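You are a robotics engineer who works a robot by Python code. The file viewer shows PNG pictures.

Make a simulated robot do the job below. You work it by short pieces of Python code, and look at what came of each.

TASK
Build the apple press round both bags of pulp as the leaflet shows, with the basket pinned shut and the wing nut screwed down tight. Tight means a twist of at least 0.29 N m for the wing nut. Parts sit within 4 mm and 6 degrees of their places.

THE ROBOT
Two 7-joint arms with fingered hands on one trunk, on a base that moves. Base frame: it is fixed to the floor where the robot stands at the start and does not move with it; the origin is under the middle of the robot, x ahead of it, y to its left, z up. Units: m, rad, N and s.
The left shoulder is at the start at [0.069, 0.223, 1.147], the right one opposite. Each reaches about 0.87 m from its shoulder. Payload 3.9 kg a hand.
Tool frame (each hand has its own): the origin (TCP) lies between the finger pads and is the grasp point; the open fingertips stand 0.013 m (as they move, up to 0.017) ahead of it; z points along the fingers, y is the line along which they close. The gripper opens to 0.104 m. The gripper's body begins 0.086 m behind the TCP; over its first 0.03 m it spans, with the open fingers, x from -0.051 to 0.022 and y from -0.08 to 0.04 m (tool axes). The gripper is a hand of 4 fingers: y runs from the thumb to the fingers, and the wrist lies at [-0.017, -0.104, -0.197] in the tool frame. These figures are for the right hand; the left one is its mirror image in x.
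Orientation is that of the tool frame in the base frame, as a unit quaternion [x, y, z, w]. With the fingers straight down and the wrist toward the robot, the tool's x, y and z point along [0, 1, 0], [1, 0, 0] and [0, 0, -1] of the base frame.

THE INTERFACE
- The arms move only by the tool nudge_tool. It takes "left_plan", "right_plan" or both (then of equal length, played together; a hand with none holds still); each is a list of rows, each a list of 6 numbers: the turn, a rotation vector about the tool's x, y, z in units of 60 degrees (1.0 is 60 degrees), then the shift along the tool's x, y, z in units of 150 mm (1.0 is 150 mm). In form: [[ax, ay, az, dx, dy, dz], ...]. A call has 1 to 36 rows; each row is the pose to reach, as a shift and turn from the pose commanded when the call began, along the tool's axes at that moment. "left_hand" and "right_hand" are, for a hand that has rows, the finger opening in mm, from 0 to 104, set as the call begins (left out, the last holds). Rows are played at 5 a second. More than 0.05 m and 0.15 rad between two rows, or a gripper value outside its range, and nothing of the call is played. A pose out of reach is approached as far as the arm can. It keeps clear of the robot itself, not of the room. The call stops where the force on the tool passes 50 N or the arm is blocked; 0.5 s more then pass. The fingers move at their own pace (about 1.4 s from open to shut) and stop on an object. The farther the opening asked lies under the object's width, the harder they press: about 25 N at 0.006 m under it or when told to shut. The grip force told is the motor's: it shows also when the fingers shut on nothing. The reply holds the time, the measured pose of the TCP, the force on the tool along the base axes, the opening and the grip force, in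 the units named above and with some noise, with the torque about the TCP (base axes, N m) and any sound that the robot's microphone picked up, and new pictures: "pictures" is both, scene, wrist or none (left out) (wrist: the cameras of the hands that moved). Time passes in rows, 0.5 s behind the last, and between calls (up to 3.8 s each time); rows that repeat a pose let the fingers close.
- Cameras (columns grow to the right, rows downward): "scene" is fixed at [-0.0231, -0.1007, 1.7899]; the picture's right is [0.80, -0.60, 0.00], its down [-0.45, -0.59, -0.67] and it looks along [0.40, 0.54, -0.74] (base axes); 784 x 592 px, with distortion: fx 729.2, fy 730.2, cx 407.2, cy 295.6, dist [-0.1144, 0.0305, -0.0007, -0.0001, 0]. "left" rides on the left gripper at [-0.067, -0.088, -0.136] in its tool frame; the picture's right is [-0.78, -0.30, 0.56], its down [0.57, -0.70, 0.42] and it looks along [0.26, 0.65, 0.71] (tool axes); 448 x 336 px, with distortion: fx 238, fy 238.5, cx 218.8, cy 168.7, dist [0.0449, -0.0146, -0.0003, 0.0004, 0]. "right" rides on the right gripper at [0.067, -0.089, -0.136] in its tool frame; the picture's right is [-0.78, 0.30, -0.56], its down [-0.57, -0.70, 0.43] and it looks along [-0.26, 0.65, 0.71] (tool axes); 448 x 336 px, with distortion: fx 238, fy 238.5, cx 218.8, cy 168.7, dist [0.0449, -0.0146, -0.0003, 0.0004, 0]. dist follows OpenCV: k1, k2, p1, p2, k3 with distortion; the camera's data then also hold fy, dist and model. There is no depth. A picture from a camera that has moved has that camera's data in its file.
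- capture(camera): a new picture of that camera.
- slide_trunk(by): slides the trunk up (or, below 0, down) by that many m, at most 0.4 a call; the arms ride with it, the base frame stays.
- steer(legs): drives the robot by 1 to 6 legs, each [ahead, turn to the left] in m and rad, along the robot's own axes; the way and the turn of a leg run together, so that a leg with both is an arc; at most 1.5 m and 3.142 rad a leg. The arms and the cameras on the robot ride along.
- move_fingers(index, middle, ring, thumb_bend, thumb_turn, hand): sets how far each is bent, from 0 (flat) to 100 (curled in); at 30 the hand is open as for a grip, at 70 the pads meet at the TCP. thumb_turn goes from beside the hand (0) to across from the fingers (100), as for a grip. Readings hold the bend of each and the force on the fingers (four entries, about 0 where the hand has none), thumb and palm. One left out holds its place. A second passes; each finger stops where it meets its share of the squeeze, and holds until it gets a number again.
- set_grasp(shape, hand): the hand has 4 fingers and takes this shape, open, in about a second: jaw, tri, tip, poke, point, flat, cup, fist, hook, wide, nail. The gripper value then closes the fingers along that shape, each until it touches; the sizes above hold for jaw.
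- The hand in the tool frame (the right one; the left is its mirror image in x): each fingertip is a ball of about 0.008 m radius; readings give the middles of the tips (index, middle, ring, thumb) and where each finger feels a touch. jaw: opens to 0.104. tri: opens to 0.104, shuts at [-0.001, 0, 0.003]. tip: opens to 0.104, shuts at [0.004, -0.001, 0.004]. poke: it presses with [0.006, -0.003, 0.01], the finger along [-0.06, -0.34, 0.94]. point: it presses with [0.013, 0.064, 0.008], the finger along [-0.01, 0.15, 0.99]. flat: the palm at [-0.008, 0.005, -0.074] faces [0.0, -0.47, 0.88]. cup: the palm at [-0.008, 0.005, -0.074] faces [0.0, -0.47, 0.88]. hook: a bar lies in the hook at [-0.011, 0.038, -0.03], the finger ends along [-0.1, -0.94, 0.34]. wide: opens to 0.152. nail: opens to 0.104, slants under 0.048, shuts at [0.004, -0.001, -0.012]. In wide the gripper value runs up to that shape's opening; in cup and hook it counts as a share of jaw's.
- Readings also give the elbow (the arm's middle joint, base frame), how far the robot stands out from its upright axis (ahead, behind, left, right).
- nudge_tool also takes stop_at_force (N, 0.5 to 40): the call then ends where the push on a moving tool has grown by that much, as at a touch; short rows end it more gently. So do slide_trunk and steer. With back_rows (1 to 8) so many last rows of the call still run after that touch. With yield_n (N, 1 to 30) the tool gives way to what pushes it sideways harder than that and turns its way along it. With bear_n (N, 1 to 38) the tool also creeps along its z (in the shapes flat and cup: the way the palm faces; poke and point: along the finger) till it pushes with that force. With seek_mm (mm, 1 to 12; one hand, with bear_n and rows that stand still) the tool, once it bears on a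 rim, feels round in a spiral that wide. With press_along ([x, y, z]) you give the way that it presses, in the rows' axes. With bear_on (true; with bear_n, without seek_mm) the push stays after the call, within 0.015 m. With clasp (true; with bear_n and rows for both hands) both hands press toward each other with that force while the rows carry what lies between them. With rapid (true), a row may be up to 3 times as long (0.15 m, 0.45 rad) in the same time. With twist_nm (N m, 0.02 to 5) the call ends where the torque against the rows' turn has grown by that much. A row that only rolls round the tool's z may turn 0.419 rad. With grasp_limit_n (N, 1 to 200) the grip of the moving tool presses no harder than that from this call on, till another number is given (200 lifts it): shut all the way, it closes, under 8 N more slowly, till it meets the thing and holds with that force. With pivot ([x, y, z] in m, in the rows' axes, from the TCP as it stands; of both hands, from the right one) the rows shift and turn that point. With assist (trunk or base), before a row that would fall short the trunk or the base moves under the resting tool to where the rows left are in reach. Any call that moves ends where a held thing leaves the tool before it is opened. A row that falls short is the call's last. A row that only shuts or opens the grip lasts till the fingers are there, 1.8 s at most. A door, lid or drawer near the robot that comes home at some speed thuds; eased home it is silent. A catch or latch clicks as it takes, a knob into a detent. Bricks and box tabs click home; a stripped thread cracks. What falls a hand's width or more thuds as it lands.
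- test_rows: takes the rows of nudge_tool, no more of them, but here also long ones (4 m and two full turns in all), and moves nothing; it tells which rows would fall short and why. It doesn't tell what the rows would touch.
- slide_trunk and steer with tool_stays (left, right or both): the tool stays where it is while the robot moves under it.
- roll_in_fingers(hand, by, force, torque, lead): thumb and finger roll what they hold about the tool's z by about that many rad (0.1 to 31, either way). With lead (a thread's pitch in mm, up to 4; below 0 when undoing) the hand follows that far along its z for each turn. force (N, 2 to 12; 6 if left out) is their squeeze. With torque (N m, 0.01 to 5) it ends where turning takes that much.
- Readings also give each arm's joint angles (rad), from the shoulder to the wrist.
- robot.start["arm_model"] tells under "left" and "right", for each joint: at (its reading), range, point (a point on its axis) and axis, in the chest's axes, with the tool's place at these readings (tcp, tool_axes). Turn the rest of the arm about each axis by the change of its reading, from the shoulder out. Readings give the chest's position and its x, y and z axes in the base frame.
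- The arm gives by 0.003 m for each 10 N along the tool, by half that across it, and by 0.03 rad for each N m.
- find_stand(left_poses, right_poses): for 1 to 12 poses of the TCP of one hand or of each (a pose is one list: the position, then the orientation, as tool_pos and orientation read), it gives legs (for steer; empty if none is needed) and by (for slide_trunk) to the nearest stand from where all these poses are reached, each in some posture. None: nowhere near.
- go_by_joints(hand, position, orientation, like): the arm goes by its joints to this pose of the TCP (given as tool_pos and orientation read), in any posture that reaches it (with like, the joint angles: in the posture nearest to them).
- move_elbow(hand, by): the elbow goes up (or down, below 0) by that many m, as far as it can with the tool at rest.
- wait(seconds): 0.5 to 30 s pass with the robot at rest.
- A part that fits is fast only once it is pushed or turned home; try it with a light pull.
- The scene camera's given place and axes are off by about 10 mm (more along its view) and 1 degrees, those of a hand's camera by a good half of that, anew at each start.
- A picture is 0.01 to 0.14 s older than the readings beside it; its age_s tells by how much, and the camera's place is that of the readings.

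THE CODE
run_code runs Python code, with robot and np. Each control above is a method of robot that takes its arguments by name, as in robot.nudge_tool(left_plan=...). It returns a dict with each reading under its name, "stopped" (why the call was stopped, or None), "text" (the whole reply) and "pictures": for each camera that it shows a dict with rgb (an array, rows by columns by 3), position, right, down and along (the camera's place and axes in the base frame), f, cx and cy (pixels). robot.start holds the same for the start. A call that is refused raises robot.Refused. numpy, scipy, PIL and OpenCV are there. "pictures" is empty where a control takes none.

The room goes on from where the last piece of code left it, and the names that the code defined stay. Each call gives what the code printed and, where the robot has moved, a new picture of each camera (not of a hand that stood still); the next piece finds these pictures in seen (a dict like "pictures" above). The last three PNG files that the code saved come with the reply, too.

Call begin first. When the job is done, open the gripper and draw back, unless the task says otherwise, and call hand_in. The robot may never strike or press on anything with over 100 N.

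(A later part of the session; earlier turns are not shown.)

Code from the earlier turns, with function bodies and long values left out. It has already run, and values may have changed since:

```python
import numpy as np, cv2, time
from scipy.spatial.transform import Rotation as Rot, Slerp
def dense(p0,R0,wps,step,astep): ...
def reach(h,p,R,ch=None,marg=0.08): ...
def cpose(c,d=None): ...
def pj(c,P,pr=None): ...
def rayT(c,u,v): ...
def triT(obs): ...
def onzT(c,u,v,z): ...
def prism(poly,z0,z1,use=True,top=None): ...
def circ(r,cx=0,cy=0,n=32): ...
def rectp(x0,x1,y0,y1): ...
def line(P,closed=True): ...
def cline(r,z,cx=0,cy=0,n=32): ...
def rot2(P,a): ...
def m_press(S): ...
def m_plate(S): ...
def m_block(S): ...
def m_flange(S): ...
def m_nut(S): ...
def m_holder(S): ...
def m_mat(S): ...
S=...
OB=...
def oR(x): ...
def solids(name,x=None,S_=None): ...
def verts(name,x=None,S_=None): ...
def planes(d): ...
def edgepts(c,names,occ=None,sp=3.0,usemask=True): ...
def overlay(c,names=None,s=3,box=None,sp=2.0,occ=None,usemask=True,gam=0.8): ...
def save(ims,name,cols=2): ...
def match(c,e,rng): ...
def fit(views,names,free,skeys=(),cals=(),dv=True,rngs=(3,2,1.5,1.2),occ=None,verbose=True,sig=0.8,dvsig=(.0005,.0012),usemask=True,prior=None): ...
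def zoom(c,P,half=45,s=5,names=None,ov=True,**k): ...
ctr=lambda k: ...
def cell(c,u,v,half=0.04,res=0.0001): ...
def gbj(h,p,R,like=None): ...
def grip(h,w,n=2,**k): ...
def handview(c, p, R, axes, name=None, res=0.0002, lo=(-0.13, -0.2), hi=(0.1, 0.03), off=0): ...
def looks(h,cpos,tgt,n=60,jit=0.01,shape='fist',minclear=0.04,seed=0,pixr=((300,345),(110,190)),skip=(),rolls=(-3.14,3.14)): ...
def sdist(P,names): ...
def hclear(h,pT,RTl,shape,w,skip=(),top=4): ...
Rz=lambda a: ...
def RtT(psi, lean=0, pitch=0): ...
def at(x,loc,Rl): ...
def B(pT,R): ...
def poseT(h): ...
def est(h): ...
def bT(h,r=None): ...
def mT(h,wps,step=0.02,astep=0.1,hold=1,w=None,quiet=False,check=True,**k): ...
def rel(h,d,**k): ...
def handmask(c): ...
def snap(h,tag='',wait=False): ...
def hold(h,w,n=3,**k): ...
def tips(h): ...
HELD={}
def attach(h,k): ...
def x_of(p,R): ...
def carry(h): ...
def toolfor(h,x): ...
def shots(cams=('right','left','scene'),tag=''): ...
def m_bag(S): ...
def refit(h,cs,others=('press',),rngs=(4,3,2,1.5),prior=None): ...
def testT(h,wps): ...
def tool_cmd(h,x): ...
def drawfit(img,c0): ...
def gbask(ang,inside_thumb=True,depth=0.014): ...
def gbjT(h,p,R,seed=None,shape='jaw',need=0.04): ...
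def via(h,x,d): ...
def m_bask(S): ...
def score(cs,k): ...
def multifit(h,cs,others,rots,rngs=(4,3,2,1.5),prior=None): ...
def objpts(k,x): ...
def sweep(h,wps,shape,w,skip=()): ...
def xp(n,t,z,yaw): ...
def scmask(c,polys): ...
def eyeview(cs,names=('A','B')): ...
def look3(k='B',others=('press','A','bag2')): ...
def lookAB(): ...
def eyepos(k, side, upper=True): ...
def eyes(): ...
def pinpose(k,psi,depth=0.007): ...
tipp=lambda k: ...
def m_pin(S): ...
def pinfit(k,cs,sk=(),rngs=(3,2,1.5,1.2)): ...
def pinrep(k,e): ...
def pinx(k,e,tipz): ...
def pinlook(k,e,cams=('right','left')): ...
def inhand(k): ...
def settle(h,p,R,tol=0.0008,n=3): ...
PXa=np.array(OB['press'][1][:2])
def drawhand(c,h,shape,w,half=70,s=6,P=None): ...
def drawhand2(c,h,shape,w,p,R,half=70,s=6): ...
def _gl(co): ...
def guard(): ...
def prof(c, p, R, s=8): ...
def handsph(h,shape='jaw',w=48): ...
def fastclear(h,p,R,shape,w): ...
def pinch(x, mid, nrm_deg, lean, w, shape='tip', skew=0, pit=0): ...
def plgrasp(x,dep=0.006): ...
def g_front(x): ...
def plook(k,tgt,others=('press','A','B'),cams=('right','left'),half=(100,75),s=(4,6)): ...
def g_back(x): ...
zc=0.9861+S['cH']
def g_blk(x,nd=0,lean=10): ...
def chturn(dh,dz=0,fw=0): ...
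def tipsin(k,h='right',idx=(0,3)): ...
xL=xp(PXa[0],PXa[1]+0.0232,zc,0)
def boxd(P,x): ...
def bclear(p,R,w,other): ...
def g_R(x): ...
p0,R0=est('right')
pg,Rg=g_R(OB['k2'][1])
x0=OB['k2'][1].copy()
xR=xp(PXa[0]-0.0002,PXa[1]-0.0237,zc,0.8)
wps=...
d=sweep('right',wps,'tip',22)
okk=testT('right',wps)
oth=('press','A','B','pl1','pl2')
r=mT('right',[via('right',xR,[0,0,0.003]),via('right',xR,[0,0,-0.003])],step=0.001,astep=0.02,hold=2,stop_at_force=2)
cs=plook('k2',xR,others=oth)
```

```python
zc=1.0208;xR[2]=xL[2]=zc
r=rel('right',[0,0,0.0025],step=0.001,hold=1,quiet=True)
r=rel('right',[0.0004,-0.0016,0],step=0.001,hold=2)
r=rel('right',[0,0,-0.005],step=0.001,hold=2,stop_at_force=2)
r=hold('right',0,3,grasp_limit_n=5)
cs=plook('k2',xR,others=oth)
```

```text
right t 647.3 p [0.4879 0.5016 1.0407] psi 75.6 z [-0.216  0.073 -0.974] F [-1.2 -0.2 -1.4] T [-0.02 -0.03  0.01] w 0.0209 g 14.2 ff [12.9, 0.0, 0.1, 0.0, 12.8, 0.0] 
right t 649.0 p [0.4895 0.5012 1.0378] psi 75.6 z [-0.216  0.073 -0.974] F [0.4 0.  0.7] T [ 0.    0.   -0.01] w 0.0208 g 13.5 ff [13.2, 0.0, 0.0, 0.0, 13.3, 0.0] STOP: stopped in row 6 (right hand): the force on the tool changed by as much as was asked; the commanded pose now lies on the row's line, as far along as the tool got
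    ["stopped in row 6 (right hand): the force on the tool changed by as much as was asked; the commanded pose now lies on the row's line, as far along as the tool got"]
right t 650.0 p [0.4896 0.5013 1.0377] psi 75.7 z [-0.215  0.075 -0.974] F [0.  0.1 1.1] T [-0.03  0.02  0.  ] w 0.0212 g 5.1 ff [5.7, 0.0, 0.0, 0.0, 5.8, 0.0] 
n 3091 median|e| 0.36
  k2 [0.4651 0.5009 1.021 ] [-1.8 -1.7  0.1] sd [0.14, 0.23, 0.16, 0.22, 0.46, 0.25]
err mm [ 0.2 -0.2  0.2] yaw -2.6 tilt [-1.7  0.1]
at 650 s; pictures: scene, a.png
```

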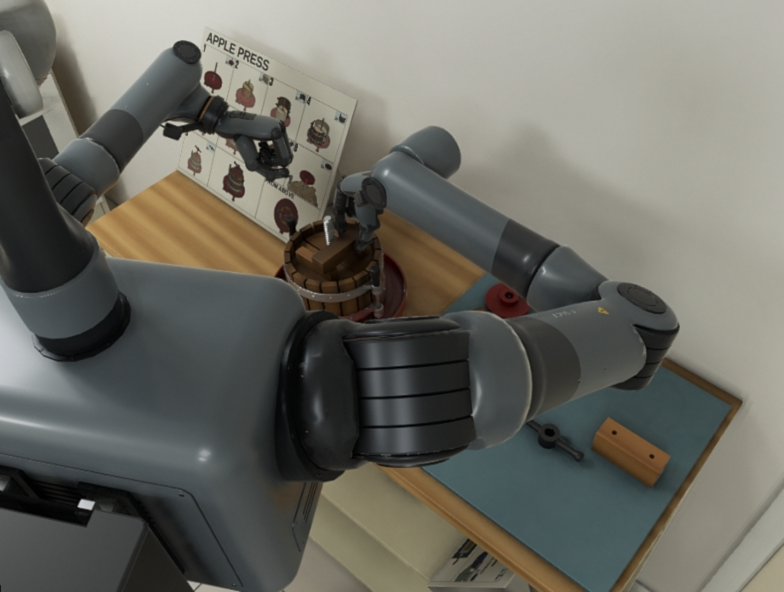

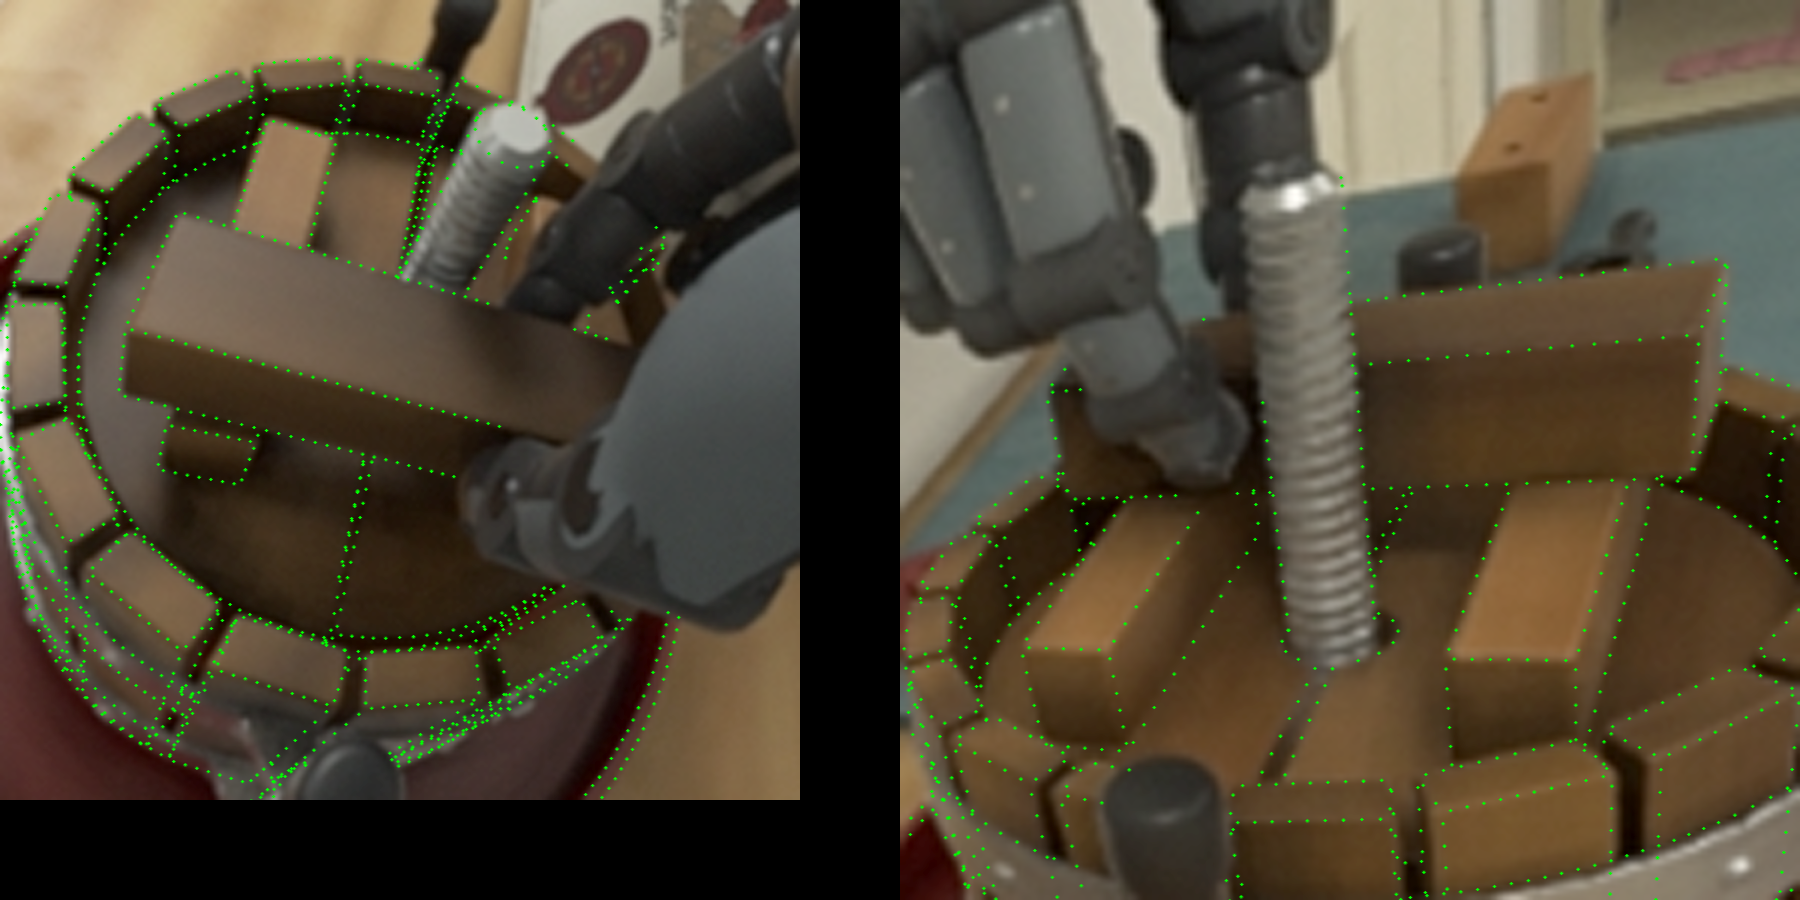

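```python
def twist_in_place(k,deg,d=(0,0),up=0.002):
    p0,R0=est('right');xo=OB[k][1].copy();dR=Rot.from_rotvec([0,0,np.radians(deg)])
    pn=xo[:3]+dR.apply(p0-xo[:3])+[d[0],d[1],up]
    mT('right',[(p0+[0,0,up],R0),(pn,dR*R0)],step=0.001,astep=0.015,hold=2,stop_at_force=3)
    return rel('right',[0,0,-up-0.002],step=0.001,hold=2,stop_at_force=1.8)
r=twist_in_place('k2',3.3)
cs=plook('k2',xR,others=oth)
```

```text
right t 652.4 p [0.4912 0.5026 1.0407] psi 78.9 z [-0.219  0.059 -0.974] F [-0.2 -0.8 -0.8] T [-0.01 -0.01 -0.03] w 0.02 g 5.0 ff [4.9, 0.1, 0.0, 0.0, 5.0, 0.0] 
right t 653.9 p [0.4892 0.5033 1.0393] psi 78.9 z [-0.219  0.059 -0.974] F [-0.8  0.8  0.6] T [ 0.03 -0.02  0.  ] w 0.0202 g 4.9 ff [5.0, 0.0, 0.1, 0.1, 5.0, 0.1] STOP: stopped in row 5 (right hand): the force on the tool changed by as much as was asked; the commanded pose now lies on the row's line, as far along as the tool got
    ["stopped in row 5 (right hand): the force on the tool changed by as much as was asked; the commanded pose now lies on the row's line, as far along as the tool got"]
n 3057 median|e| 0.36
  k2 [0.4656 0.5003 1.0211] [ 2.8 -1.8 -0.1] sd [0.15, 0.23, 0.17, 0.25, 0.46, 0.27]
err mm [ 0.8 -0.9  0.3] yaw 2.0 tilt [-1.8 -0.1]
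at 654 s; pictures: scene, right, a.png
```

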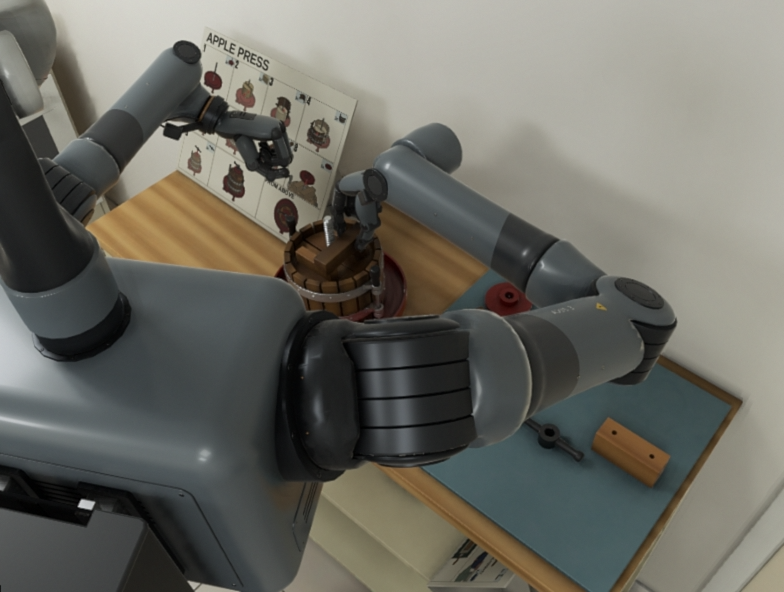

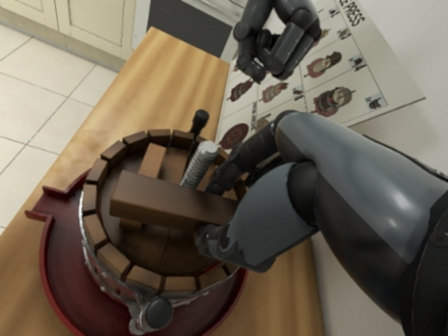

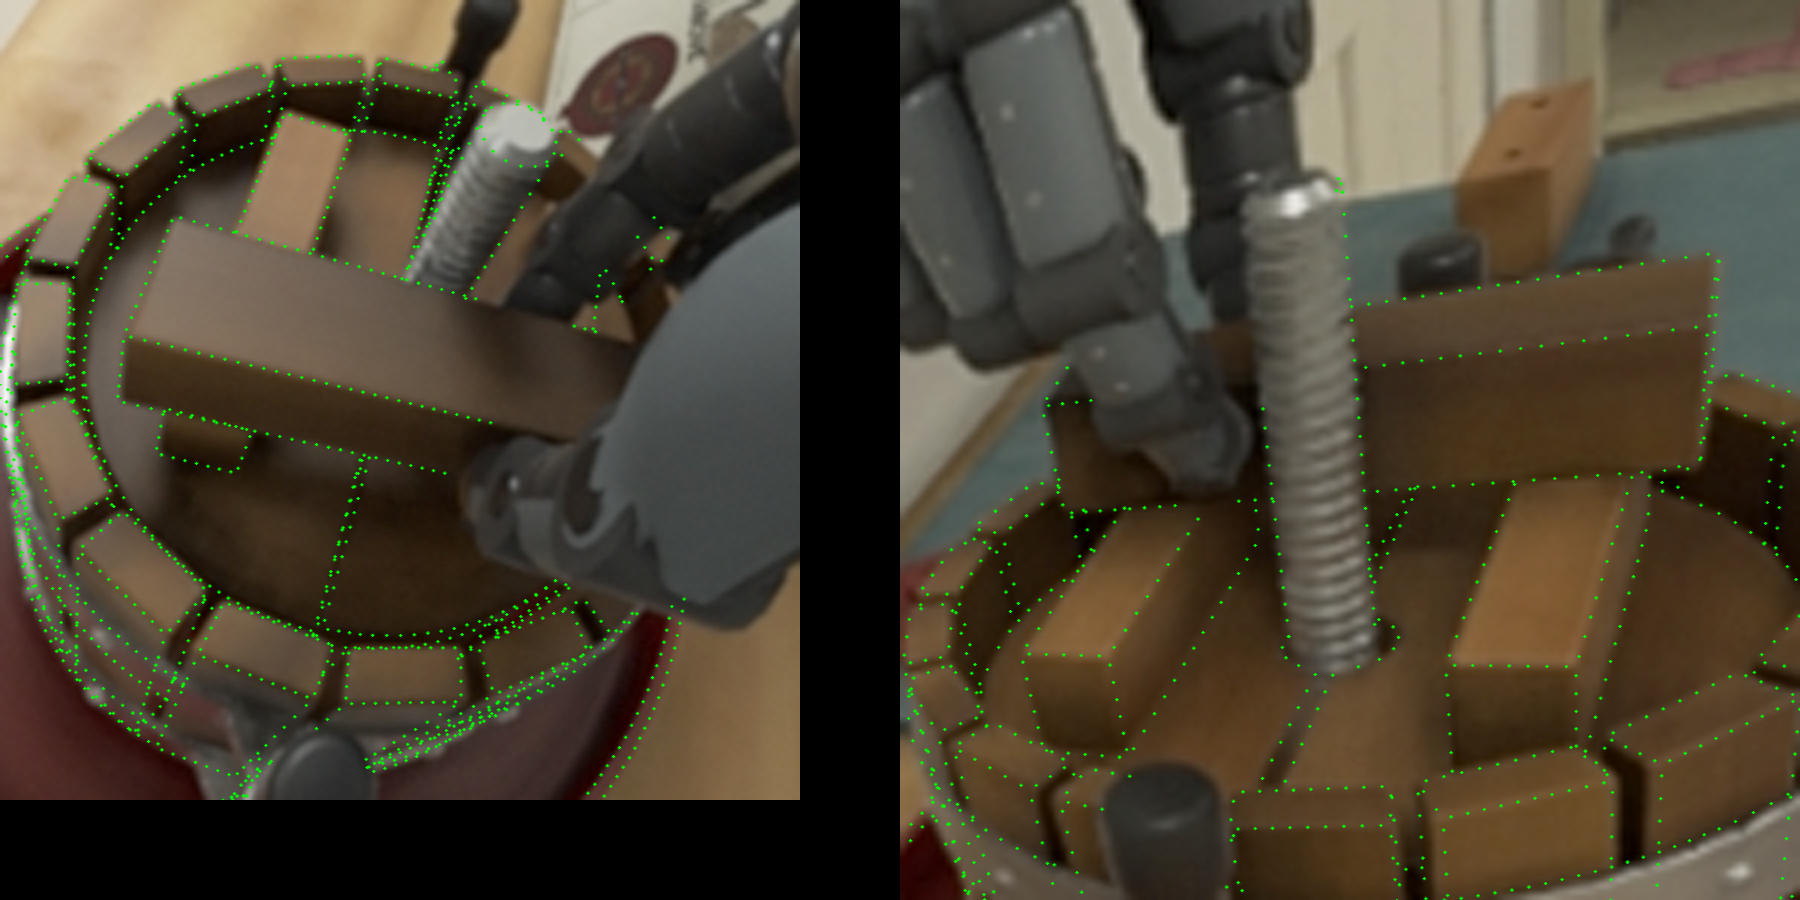

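```python
r=hold('right',32,4);HELD.pop('right',None);tips('right')
p0,R0=est('right')
wps=[(p0+[0.001,0,0.008],R0),(p0+[0.004,0,0.022],R0),(p0+[0.02,-0.025,0.05],R0)]
print([hclear('right',p,R,'tip',32,top=1)[0][:2] for p,R in dense(p0,R0,wps,0.006,0.06)])
r=mT('right',wps,step=0.004,hold=2,stop_at_force=3,grasp_limit_n=200)
cs=shots(('right','left'))
fit(cs,['k2',*oth],{'k2':range(6),'pl1':(0,1,3),'pl2':(0,1,3)},rngs=(4,3,2,1.5),prior=[.003,.003,.003,.05,.05,.05])
print((OB['k2'][1][:2]-PXa)*1e3)
save([zoom(c,OB['k2'][1][:3],hh,ss,names=['k2','pl1','pl2','press']) for c,hh,ss in zip(cs,(100,75),(4,6))],'a.png',2)
```

```text
right t 656.1 p [0.4893 0.5033 1.0391] psi 78.9 z [-0.219  0.059 -0.974] F [ 0.6 -0.6  0.4] T [ 0.01 -0.    0.04] w 0.0319 g 0.1 ff [0.1, 0.0, 0.0, 0.1, 0.0, 0.0] 
tips [[8.6, 22.8, 3.9], [-11.3, -2.9, -45.7], [-29.6, -6.6, -54.4], [0.8, -25.1, 3.3]] [58.0, 93.0, 95.0, 57.0, 100.0] {}
[(2.2, 'k2'), (2.4, 'k2'), (2.6, 'k2'), (2.7, 'k2'), (5.1, 'k2'), (8.9, 'k2'), (12.8, 'k2'), (16.6, 'press'), (19.5, 'press'), (22.4, 'press'), (25.4, 'press'), (28.4, 'press')]
right t 660.4 p [0.51   0.477  1.0891] psi 78.9 z [-0.219  0.059 -0.974] F [ 0.1 -0.3  0.6] T [ 0.02 -0.04  0.01] w 0.0319 g 0.1 ff [0.0, 0.0, 0.0, 0.0, 0.0, 0.0] 
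n 3115 median|e| 0.37
  k2 [0.4656 0.5004 1.021 ] [ 2.5 -1.9 -0.1] sd [0.13, 0.21, 0.14, 0.19, 0.48, 0.2]
  pl1 [0.463  0.5255 0.9858] [-178.9   -0.3    0.3] sd [0.1, 0.16, 0.22]
  pl2 [0.4643 0.5254 0.9863] [-0.7  0.3 -0. ] sd [0.15, 0.21, 0.31]
[  0.5126 -24.4962]
at 661 s; pictures: scene, right, a.png
```

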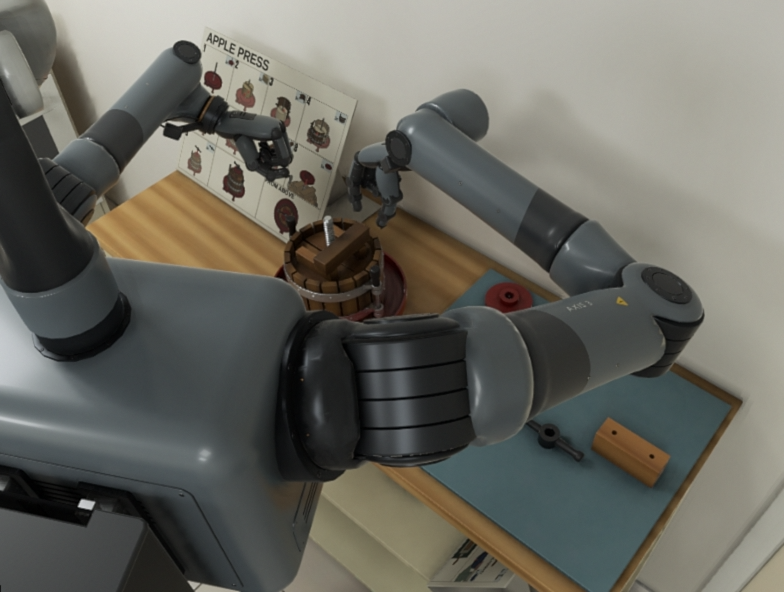

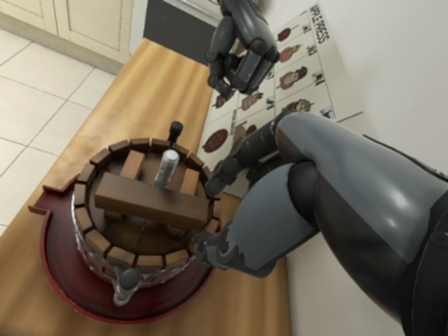

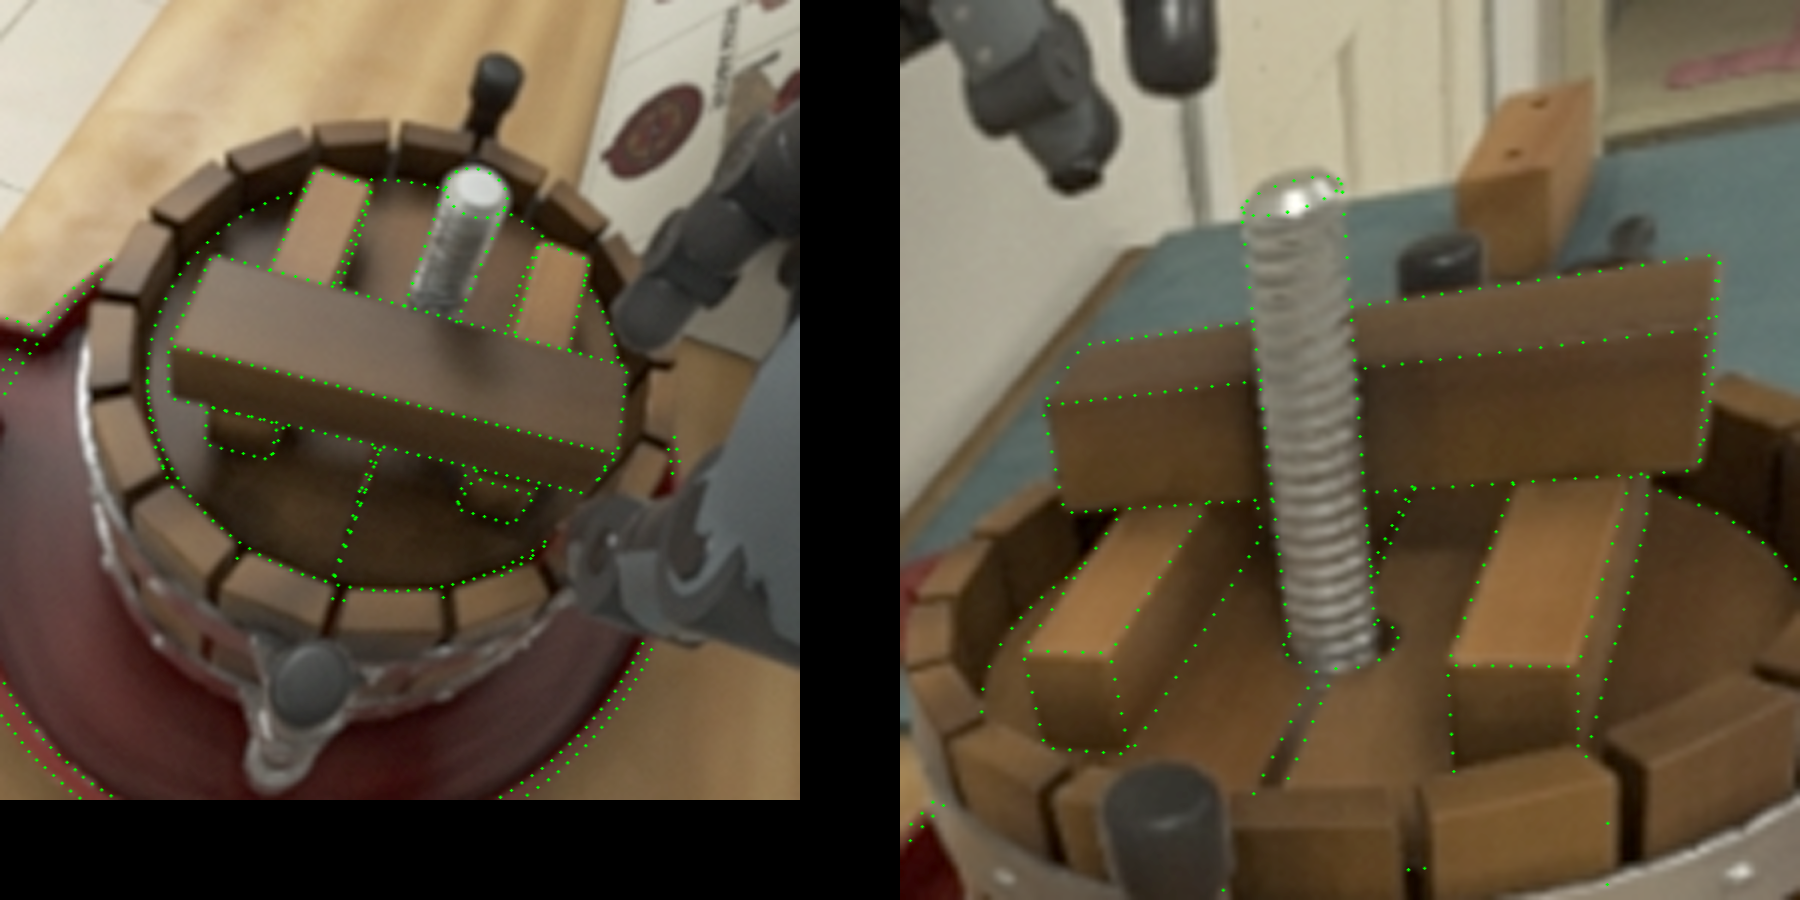

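```python
xL=xp(PXa[0],PXa[1]+0.0235,zc,0.5)
def g_L(x): return pinch(x,[0.022,0,S['kH']-0.0065],90,10,24.5,'tip',-2,4)
print([bclear(*g_L(xL),w,OB['k2'][1]) for w in (21,27)],reach('right',*B(*g_L(xL))))
pg,Rg=g_L(OB['k1'][1]);p0,R0=est('right');print(reach('right',*B(pg,Rg)),hclear('right',pg,Rg,'tip',40,skip=('k1',)))
wps=[(np.array([0.55,0.40,1.09]),RtT(70,10)),(pg+[0,0,0.12],Rg),(pg+[0,0,0.035],Rg)]
print(min(hclear('right',p,R,'tip',40)[0] for p,R in dense(p0,R0,wps,0.01,0.06)))
r=mT('right',wps,step=0.02,hold=3,w=40)
cs=shots(('right',));fit(cs,['k1','mat','press','A','B'],{'k1':(0,1,3)},rngs=(4,3,2,1.5))
save([zoom(cs[0],OB['k1'][1][:3],110,4,names=['k1','mat'])],'b.png')
```

```text
[(2.9, 'blk', [1.0, -24.0, -7.0]), (0.8, 'blk', [1.0, -27.0, -7.0])] [ 0.7818  0.5876 -0.8213  1.6999  1.0141 -1.1657  0.2297]
[ 0.2754  0.8827 -0.6761  1.712   0.8528 -0.7999  0.3138] [(5.0, 'mat', [9.0, 32.0, 9.0]), (22.2, 'fl', [-32.0, 24.0, -36.0]), (82.7, 'press', [12.0, 36.0, -9.0]), (87.0, 'wall', [-32.0, 28.0, -78.0])]
(17.4, 'k1', [9.0, 32.0, 9.0])
right t 664.7 p [0.5846 0.3335 0.9232] psi 51.4 z [-0.171  0.039 -0.984] F [-0.7 -0.5  0. ] T [ 0.01 -0.02  0.  ] w 0.0384 g 0.1 ff [0.0, 0.1, 0.0, 0.0, 0.0, 0.0] 
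n 761 median|e| 0.25
  k1 [0.5593 0.3472 0.8699] [-25.5   0.    0. ] sd [0.23, 0.17, 0.2]
at 665 s; pictures: scene, right, b.png
```

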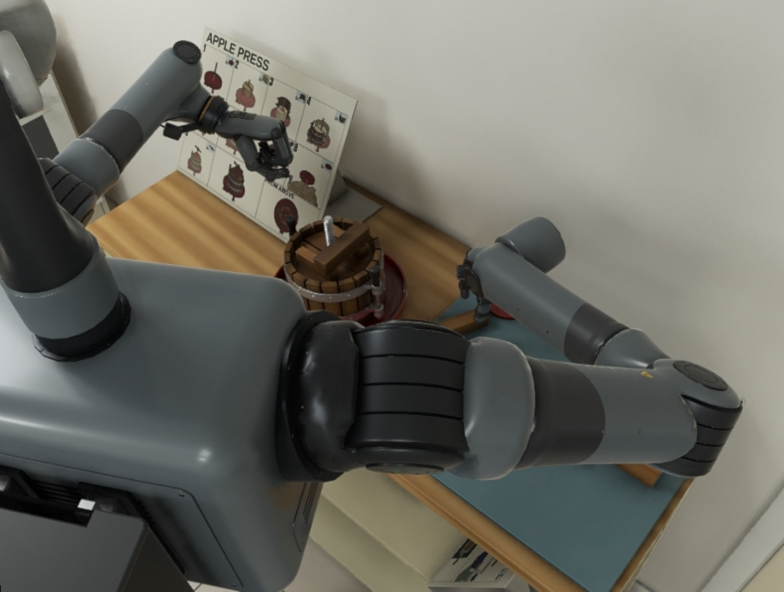

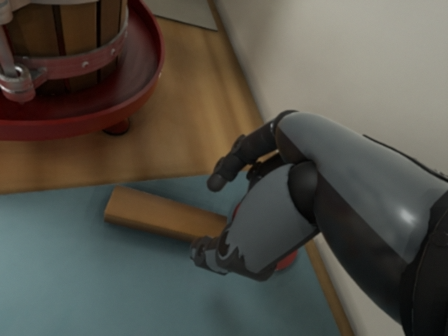

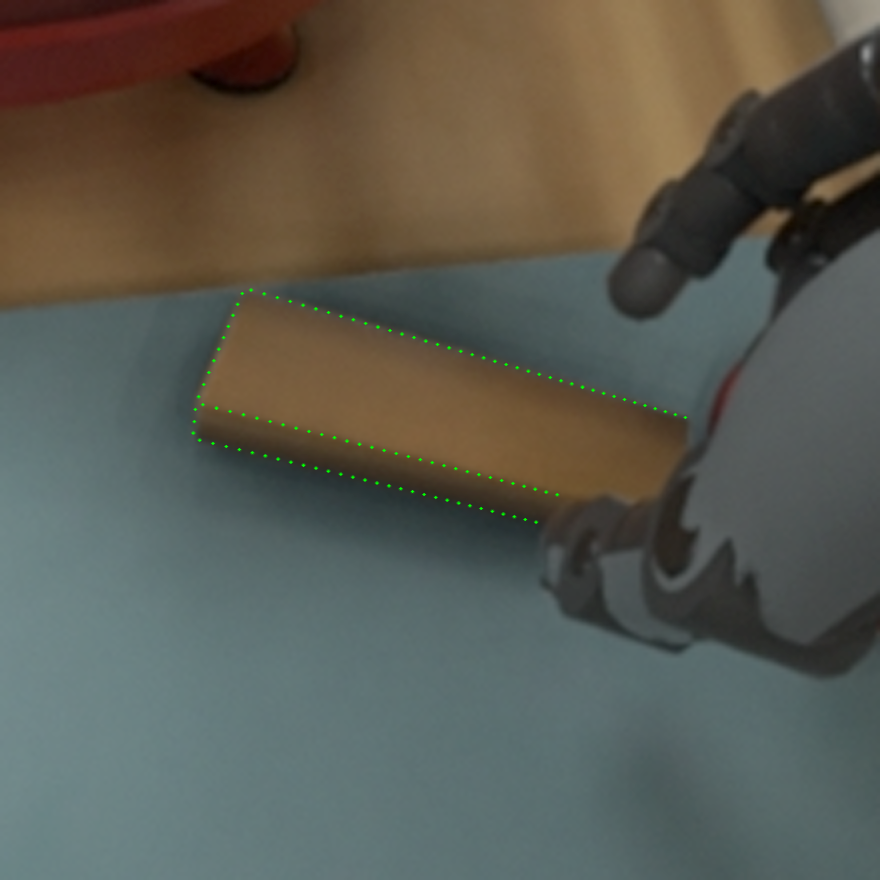

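```python
pg,Rg=g_L(OB['k1'][1])
r=mT('right',[(pg,Rg)],step=0.004,hold=2,stop_at_force=3);assert not r['stopped']
settle('right',pg,Rg);tipsin('k1')
r=hold('right',0,7,grasp_limit_n=14);tips('right');tipsin('k1')
attach('right','k1')
r=rel('right',[0,0,0.02],step=0.004,hold=3)
carry('right');cs=shots(('right',));print(OB['k1'][1])
multifit('right',cs,('mat','press','A','B'),[(a_,b_,c_) for a_ in(-4,4) for b_ in (-6,0,6) for c_ in(0,)],rngs=(5,4,3,2,1.5),prior=[.003,.003,.002,.05,.1,.1])
save([zoom(cs[0],poseT('right')[0],125,4,names=['k1','mat'])],'a.png')
```

```text
right t 667.6 p [0.5821 0.3334 0.8882] psi 51.4 z [-0.171  0.039 -0.984] F [0.3 0.1 0. ] T [-0.01  0.04  0.02] w 0.0384 g 0.0 ff [0.0, 0.1, 0.0, 0.0, 0.0, 0.1] 
right t 669.0 p [0.5837 0.3344 0.8901] psi 51.4 z [-0.171  0.039 -0.984] F [-0.7 -0.3 -0.8] T [ 0.02 -0.01 -0.04] w 0.0384 g 0.0 ff [0.0, 0.0, 0.0, 0.0, 0.1, 0.1] 
tips in k1 [[24.5, 27.3, 16.6], [21.0, -27.0, 19.0]]
right t 671.4 p [0.5833 0.3349 0.8897] psi 51.3 z [-0.172  0.038 -0.984] F [-0.8  1.  -0.3] T [-0.06 -0.03  0.01] w 0.0196 g 14.0 ff [13.4, 0.1, 0.1, 0.0, 13.6, 0.0] 
tips [[8.5, 14.9, 3.9], [-11.7, -3.5, -55.9], [-29.9, -6.2, -62.6], [-1.8, -19.9, 1.5]] [65.0, 100.0, 100.0, 61.0, 100.0] {'right_touch': [[0.0068, 0.0095, 0.004], None, None, [-0.0003, -0.0145, 0.0017]]}
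tips in k1 [[21.5, 15.6, 16.1], [23.9, -20.5, 19.6]]
right t 673.3 p [0.5832 0.3333 0.9085] psi 51.4 z [-0.169  0.039 -0.985] F [0.1 0.7 0. ] T [ 0.02 -0.   -0.04] w 0.0192 g 13.7 ff [14.6, 0.0, 0.0, 0.0, 14.7, 0.0] 
[ 0.5593  0.3456  0.8886 -0.4434  0.0011 -0.0027]
score 0.66 k1 [0.5598 0.3451 0.8874] [-24.7  -2.1  -2.9]
at 674 s; pictures: scene, right, a.png
```

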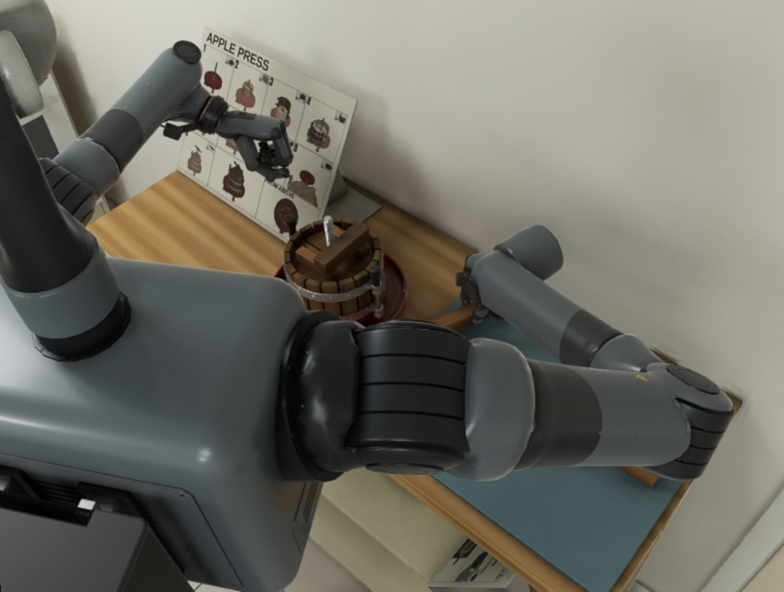

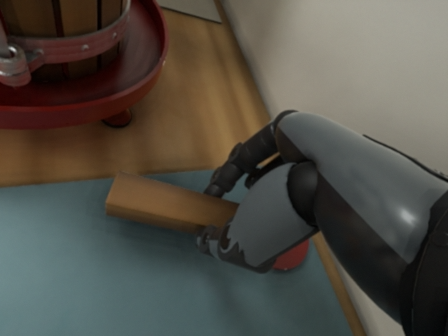

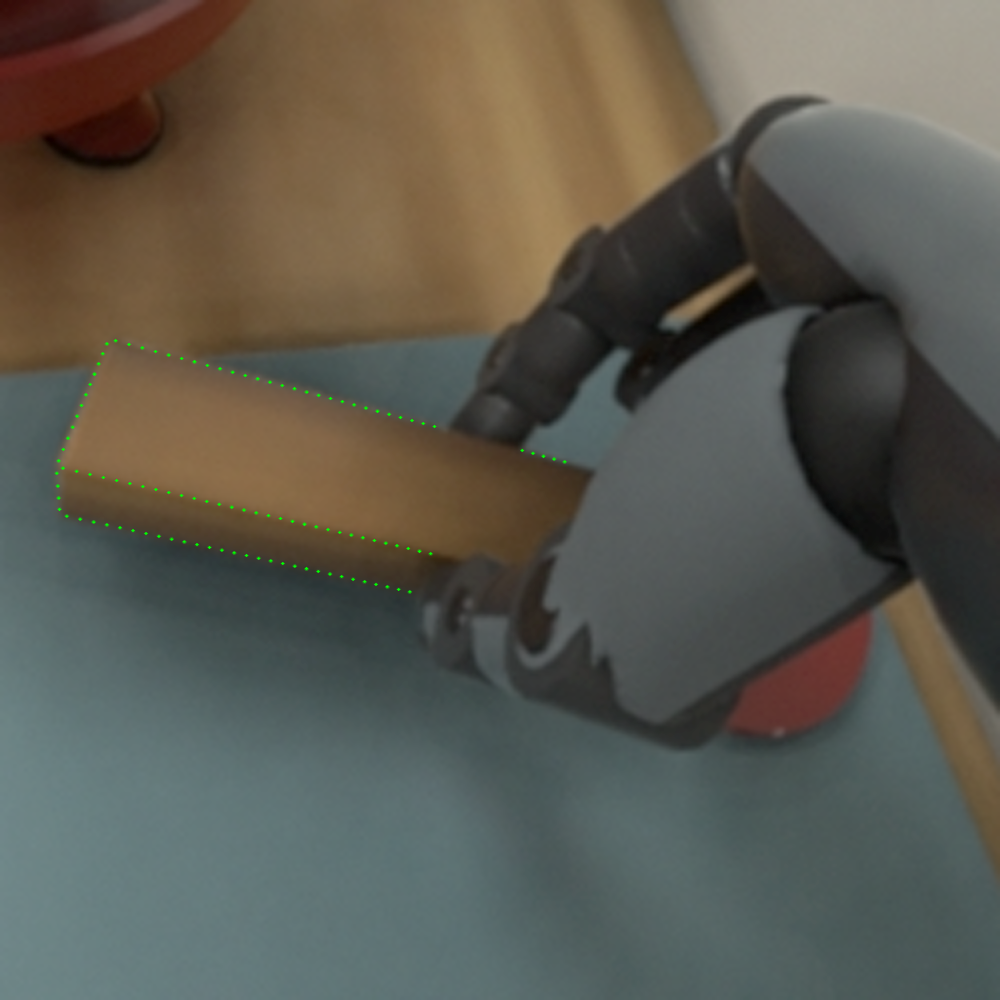

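```python
x0=OB['k1'][1].copy()
wps=[toolfor('right',xp(x0[0],x0[1],1.0,-20)),toolfor('right',xp(0.53,0.40,1.10,-8)),toolfor('right',xp(0.49,0.50,1.105,0)),toolfor('right',xp(PXa[0]+0.006,xL[1]+0.012,1.10,0.5)),toolfor('right',xL+[0.003,0.005,0.022,0,0,0])]
d=sweep('right',wps,'tip',22);okk=testT('right',wps)
assert okk and d>0.006
r=mT('right',wps[:4],step=0.016,astep=0.08,hold=1)
r=mT('right',wps[4:],step=0.005,astep=0.08,hold=3,stop_at_force=3)
oth=('press','A','B','pl1','pl2','k2')
cs=plook('k1',xL,others=oth)
print([bclear(*toolfor('right',xL),w,OB['k2'][1]) for w in (21,27)])
```

```text
part (0.0227, 'pl2', [0.496, 0.552, 1.062]) hand (10.2, 'k2', [0.0, -19.0, 2.0])
14 every row is in reach
right t 679.6 p [0.4973 0.5607 1.1211] psi 76.5 z [-0.229 -0.021 -0.973] F [-0.5 -0.3  0.1] T [ 0.02 -0.    0.04] w 0.0192 g 14.2 ff [14.7, 0.1, 0.0, 0.0, 14.8, 0.1] 
right t 682.7 p [0.4962 0.552  1.0628] psi 77.0 z [-0.229 -0.022 -0.973] F [-0.5  0.3 -0.7] T [-0.01 -0.03 -0.03] w 0.0192 g 13.9 ff [14.7, 0.1, 0.1, 0.0, 14.7, 0.0] 
n 2680 median|e| 0.36
  k1 [0.4686 0.5542 1.0461] [ 1.4 -0.3  0.4] sd [0.14, 0.31, 0.16, 0.41, 0.79, 0.3]
err mm [ 3.5  5.8 25.3] yaw 0.9 tilt [-0.3  0.4]
[(-0.1, 'blk', [1.0, -24.0, -7.0]), (-2.5, 'blk', [1.0, -27.0, -7.0])]
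at 683 s; pictures: scene, right, a.png
```

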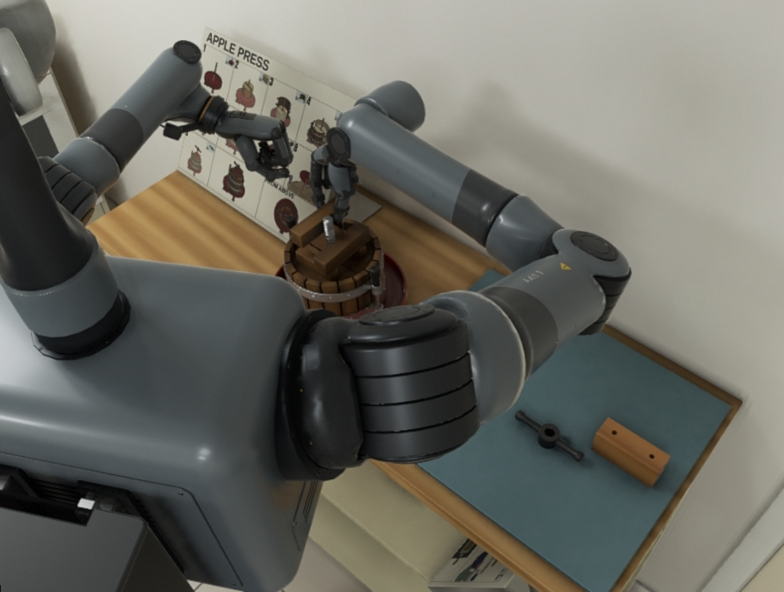

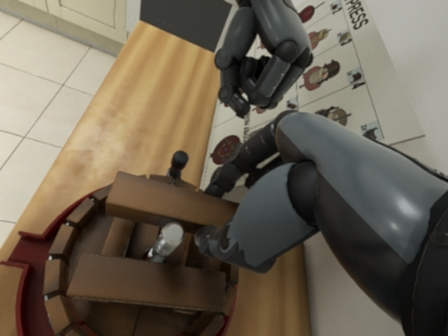

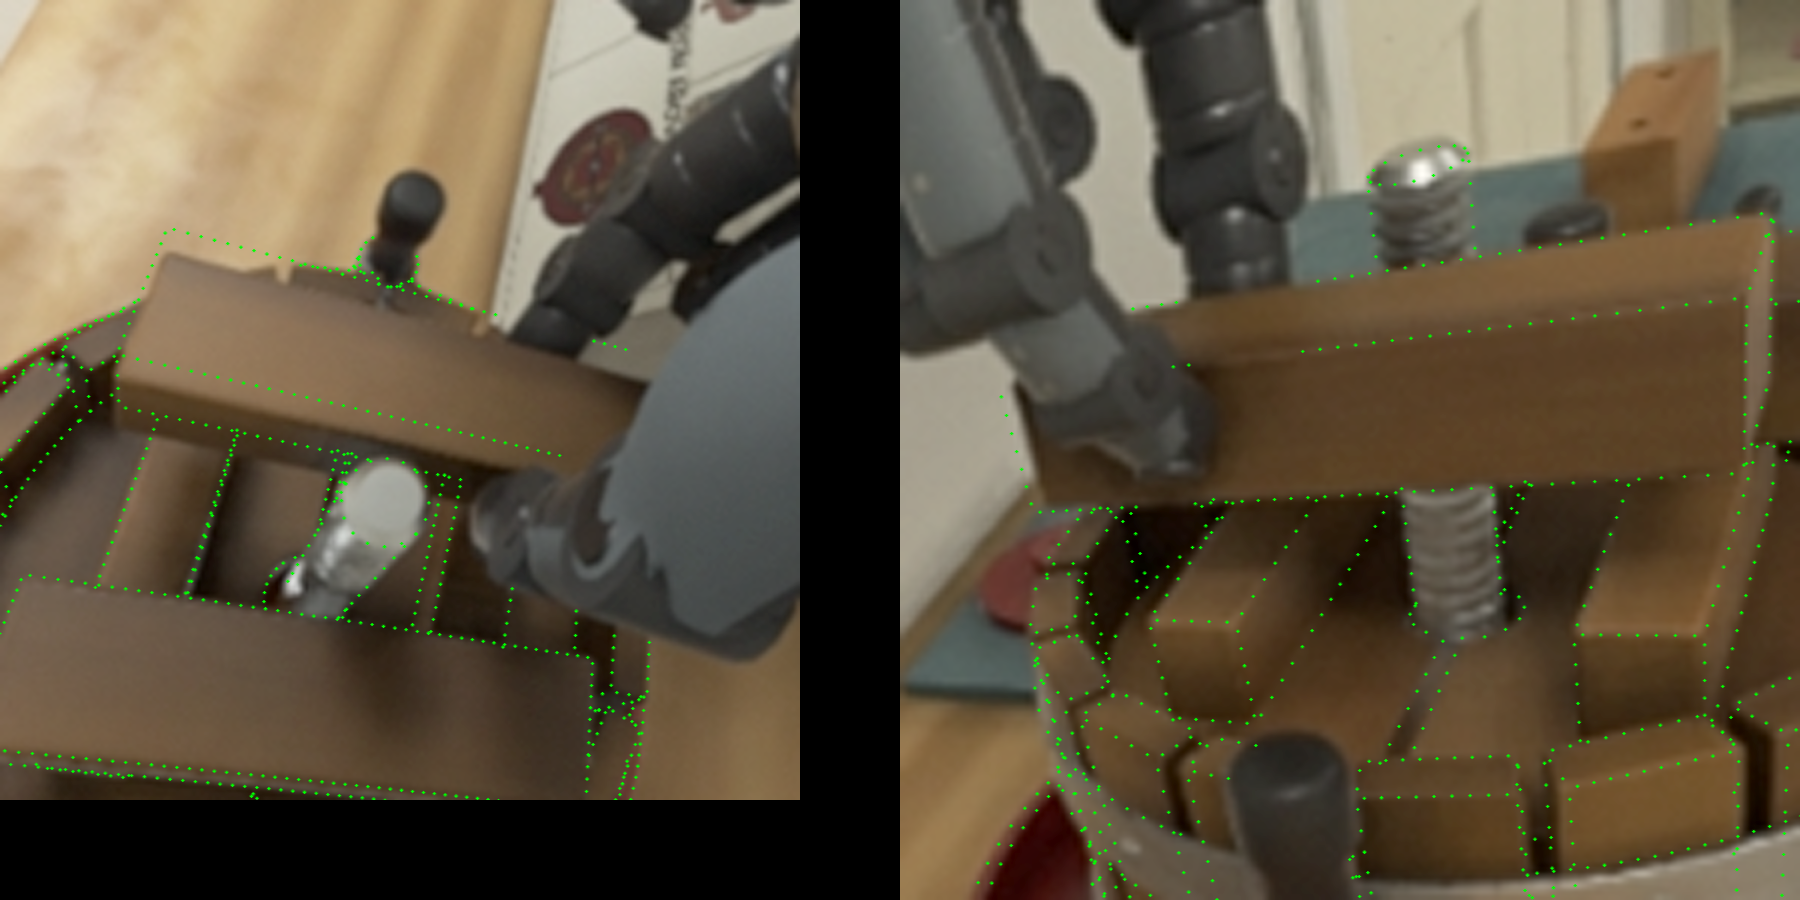

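```python
def bestfit(k,cs,others,offs,prior=[.003,.003,.003,.05,.05,.05],rngs=(4,3,2,1.5,1.2),idx=range(6)):
    x0=OB[k][1].copy();out=[]
    for o in offs:
        OB[k][1][:]=x0;OB[k][1][:len(o)]+=o
        for c in cs:c.pop('dv',None)
        fit(cs,[k,*others],{k:idx},rngs=rngs,prior=prior,verbose=False);out.append((score(cs,k),OB[k][1].copy(),[c.get('dv',np.zeros(6)).copy() for c in cs]))
    out.sort(key=lambda a:-a[0]);OB[k][1][:]=out[0][1]
    for c,d in zip(cs,out[0][2]):c['dv']=d
    print([round(float(a[0]),2) for a in out],k,OB[k][1][:3],np.degrees(OB[k][1][3:]).round(1))
def plook(k,tgt,others=('press','A','B'),cams=('right','left'),half=(100,75),s=(4,6),cs=None,offs=((0,0,0),(0,-.003,0),(0,.003,0))):
    if cs is None: carry('right');cs=shots(cams)
    bestfit(k,cs,others,offs);attach('right',k)
    x=OB[k][1];print('err mm',((x[:3]-tgt[:3])*1e3).round(1),'yaw',round((np.degrees(x[3]-tgt[3])+180)%360-180,1),'tilt',np.degrees(x[4:]).round(1))
    save([zoom(c,x[:3],hh,ss,names=[k,*others]) for c,hh,ss in zip(cs,half,s)],'a.png',2);return cs
cs=plook('k1',xL,others=oth,cs=cs,offs=((0,0,0),(0,-.003,0),(0,-.005,0),(0,-.004,0.002)))
print([bclear(*toolfor('right',xL),w,OB['k2'][1]) for w in (21,27)])
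```

```text
[0.68, 0.68, 0.68, 0.37] k1 [0.4689 0.5501 1.0442] [ 0.9 -1.3  0.8]
err mm [ 3.9  1.8 23.4] yaw 0.4 tilt [-1.3  0.8]
[(3.8, 'blk', [1.0, -27.0, -12.0]), (1.6, 'blk', [1.0, -27.0, -7.0])]
at 683 s; pictures: a.png
```

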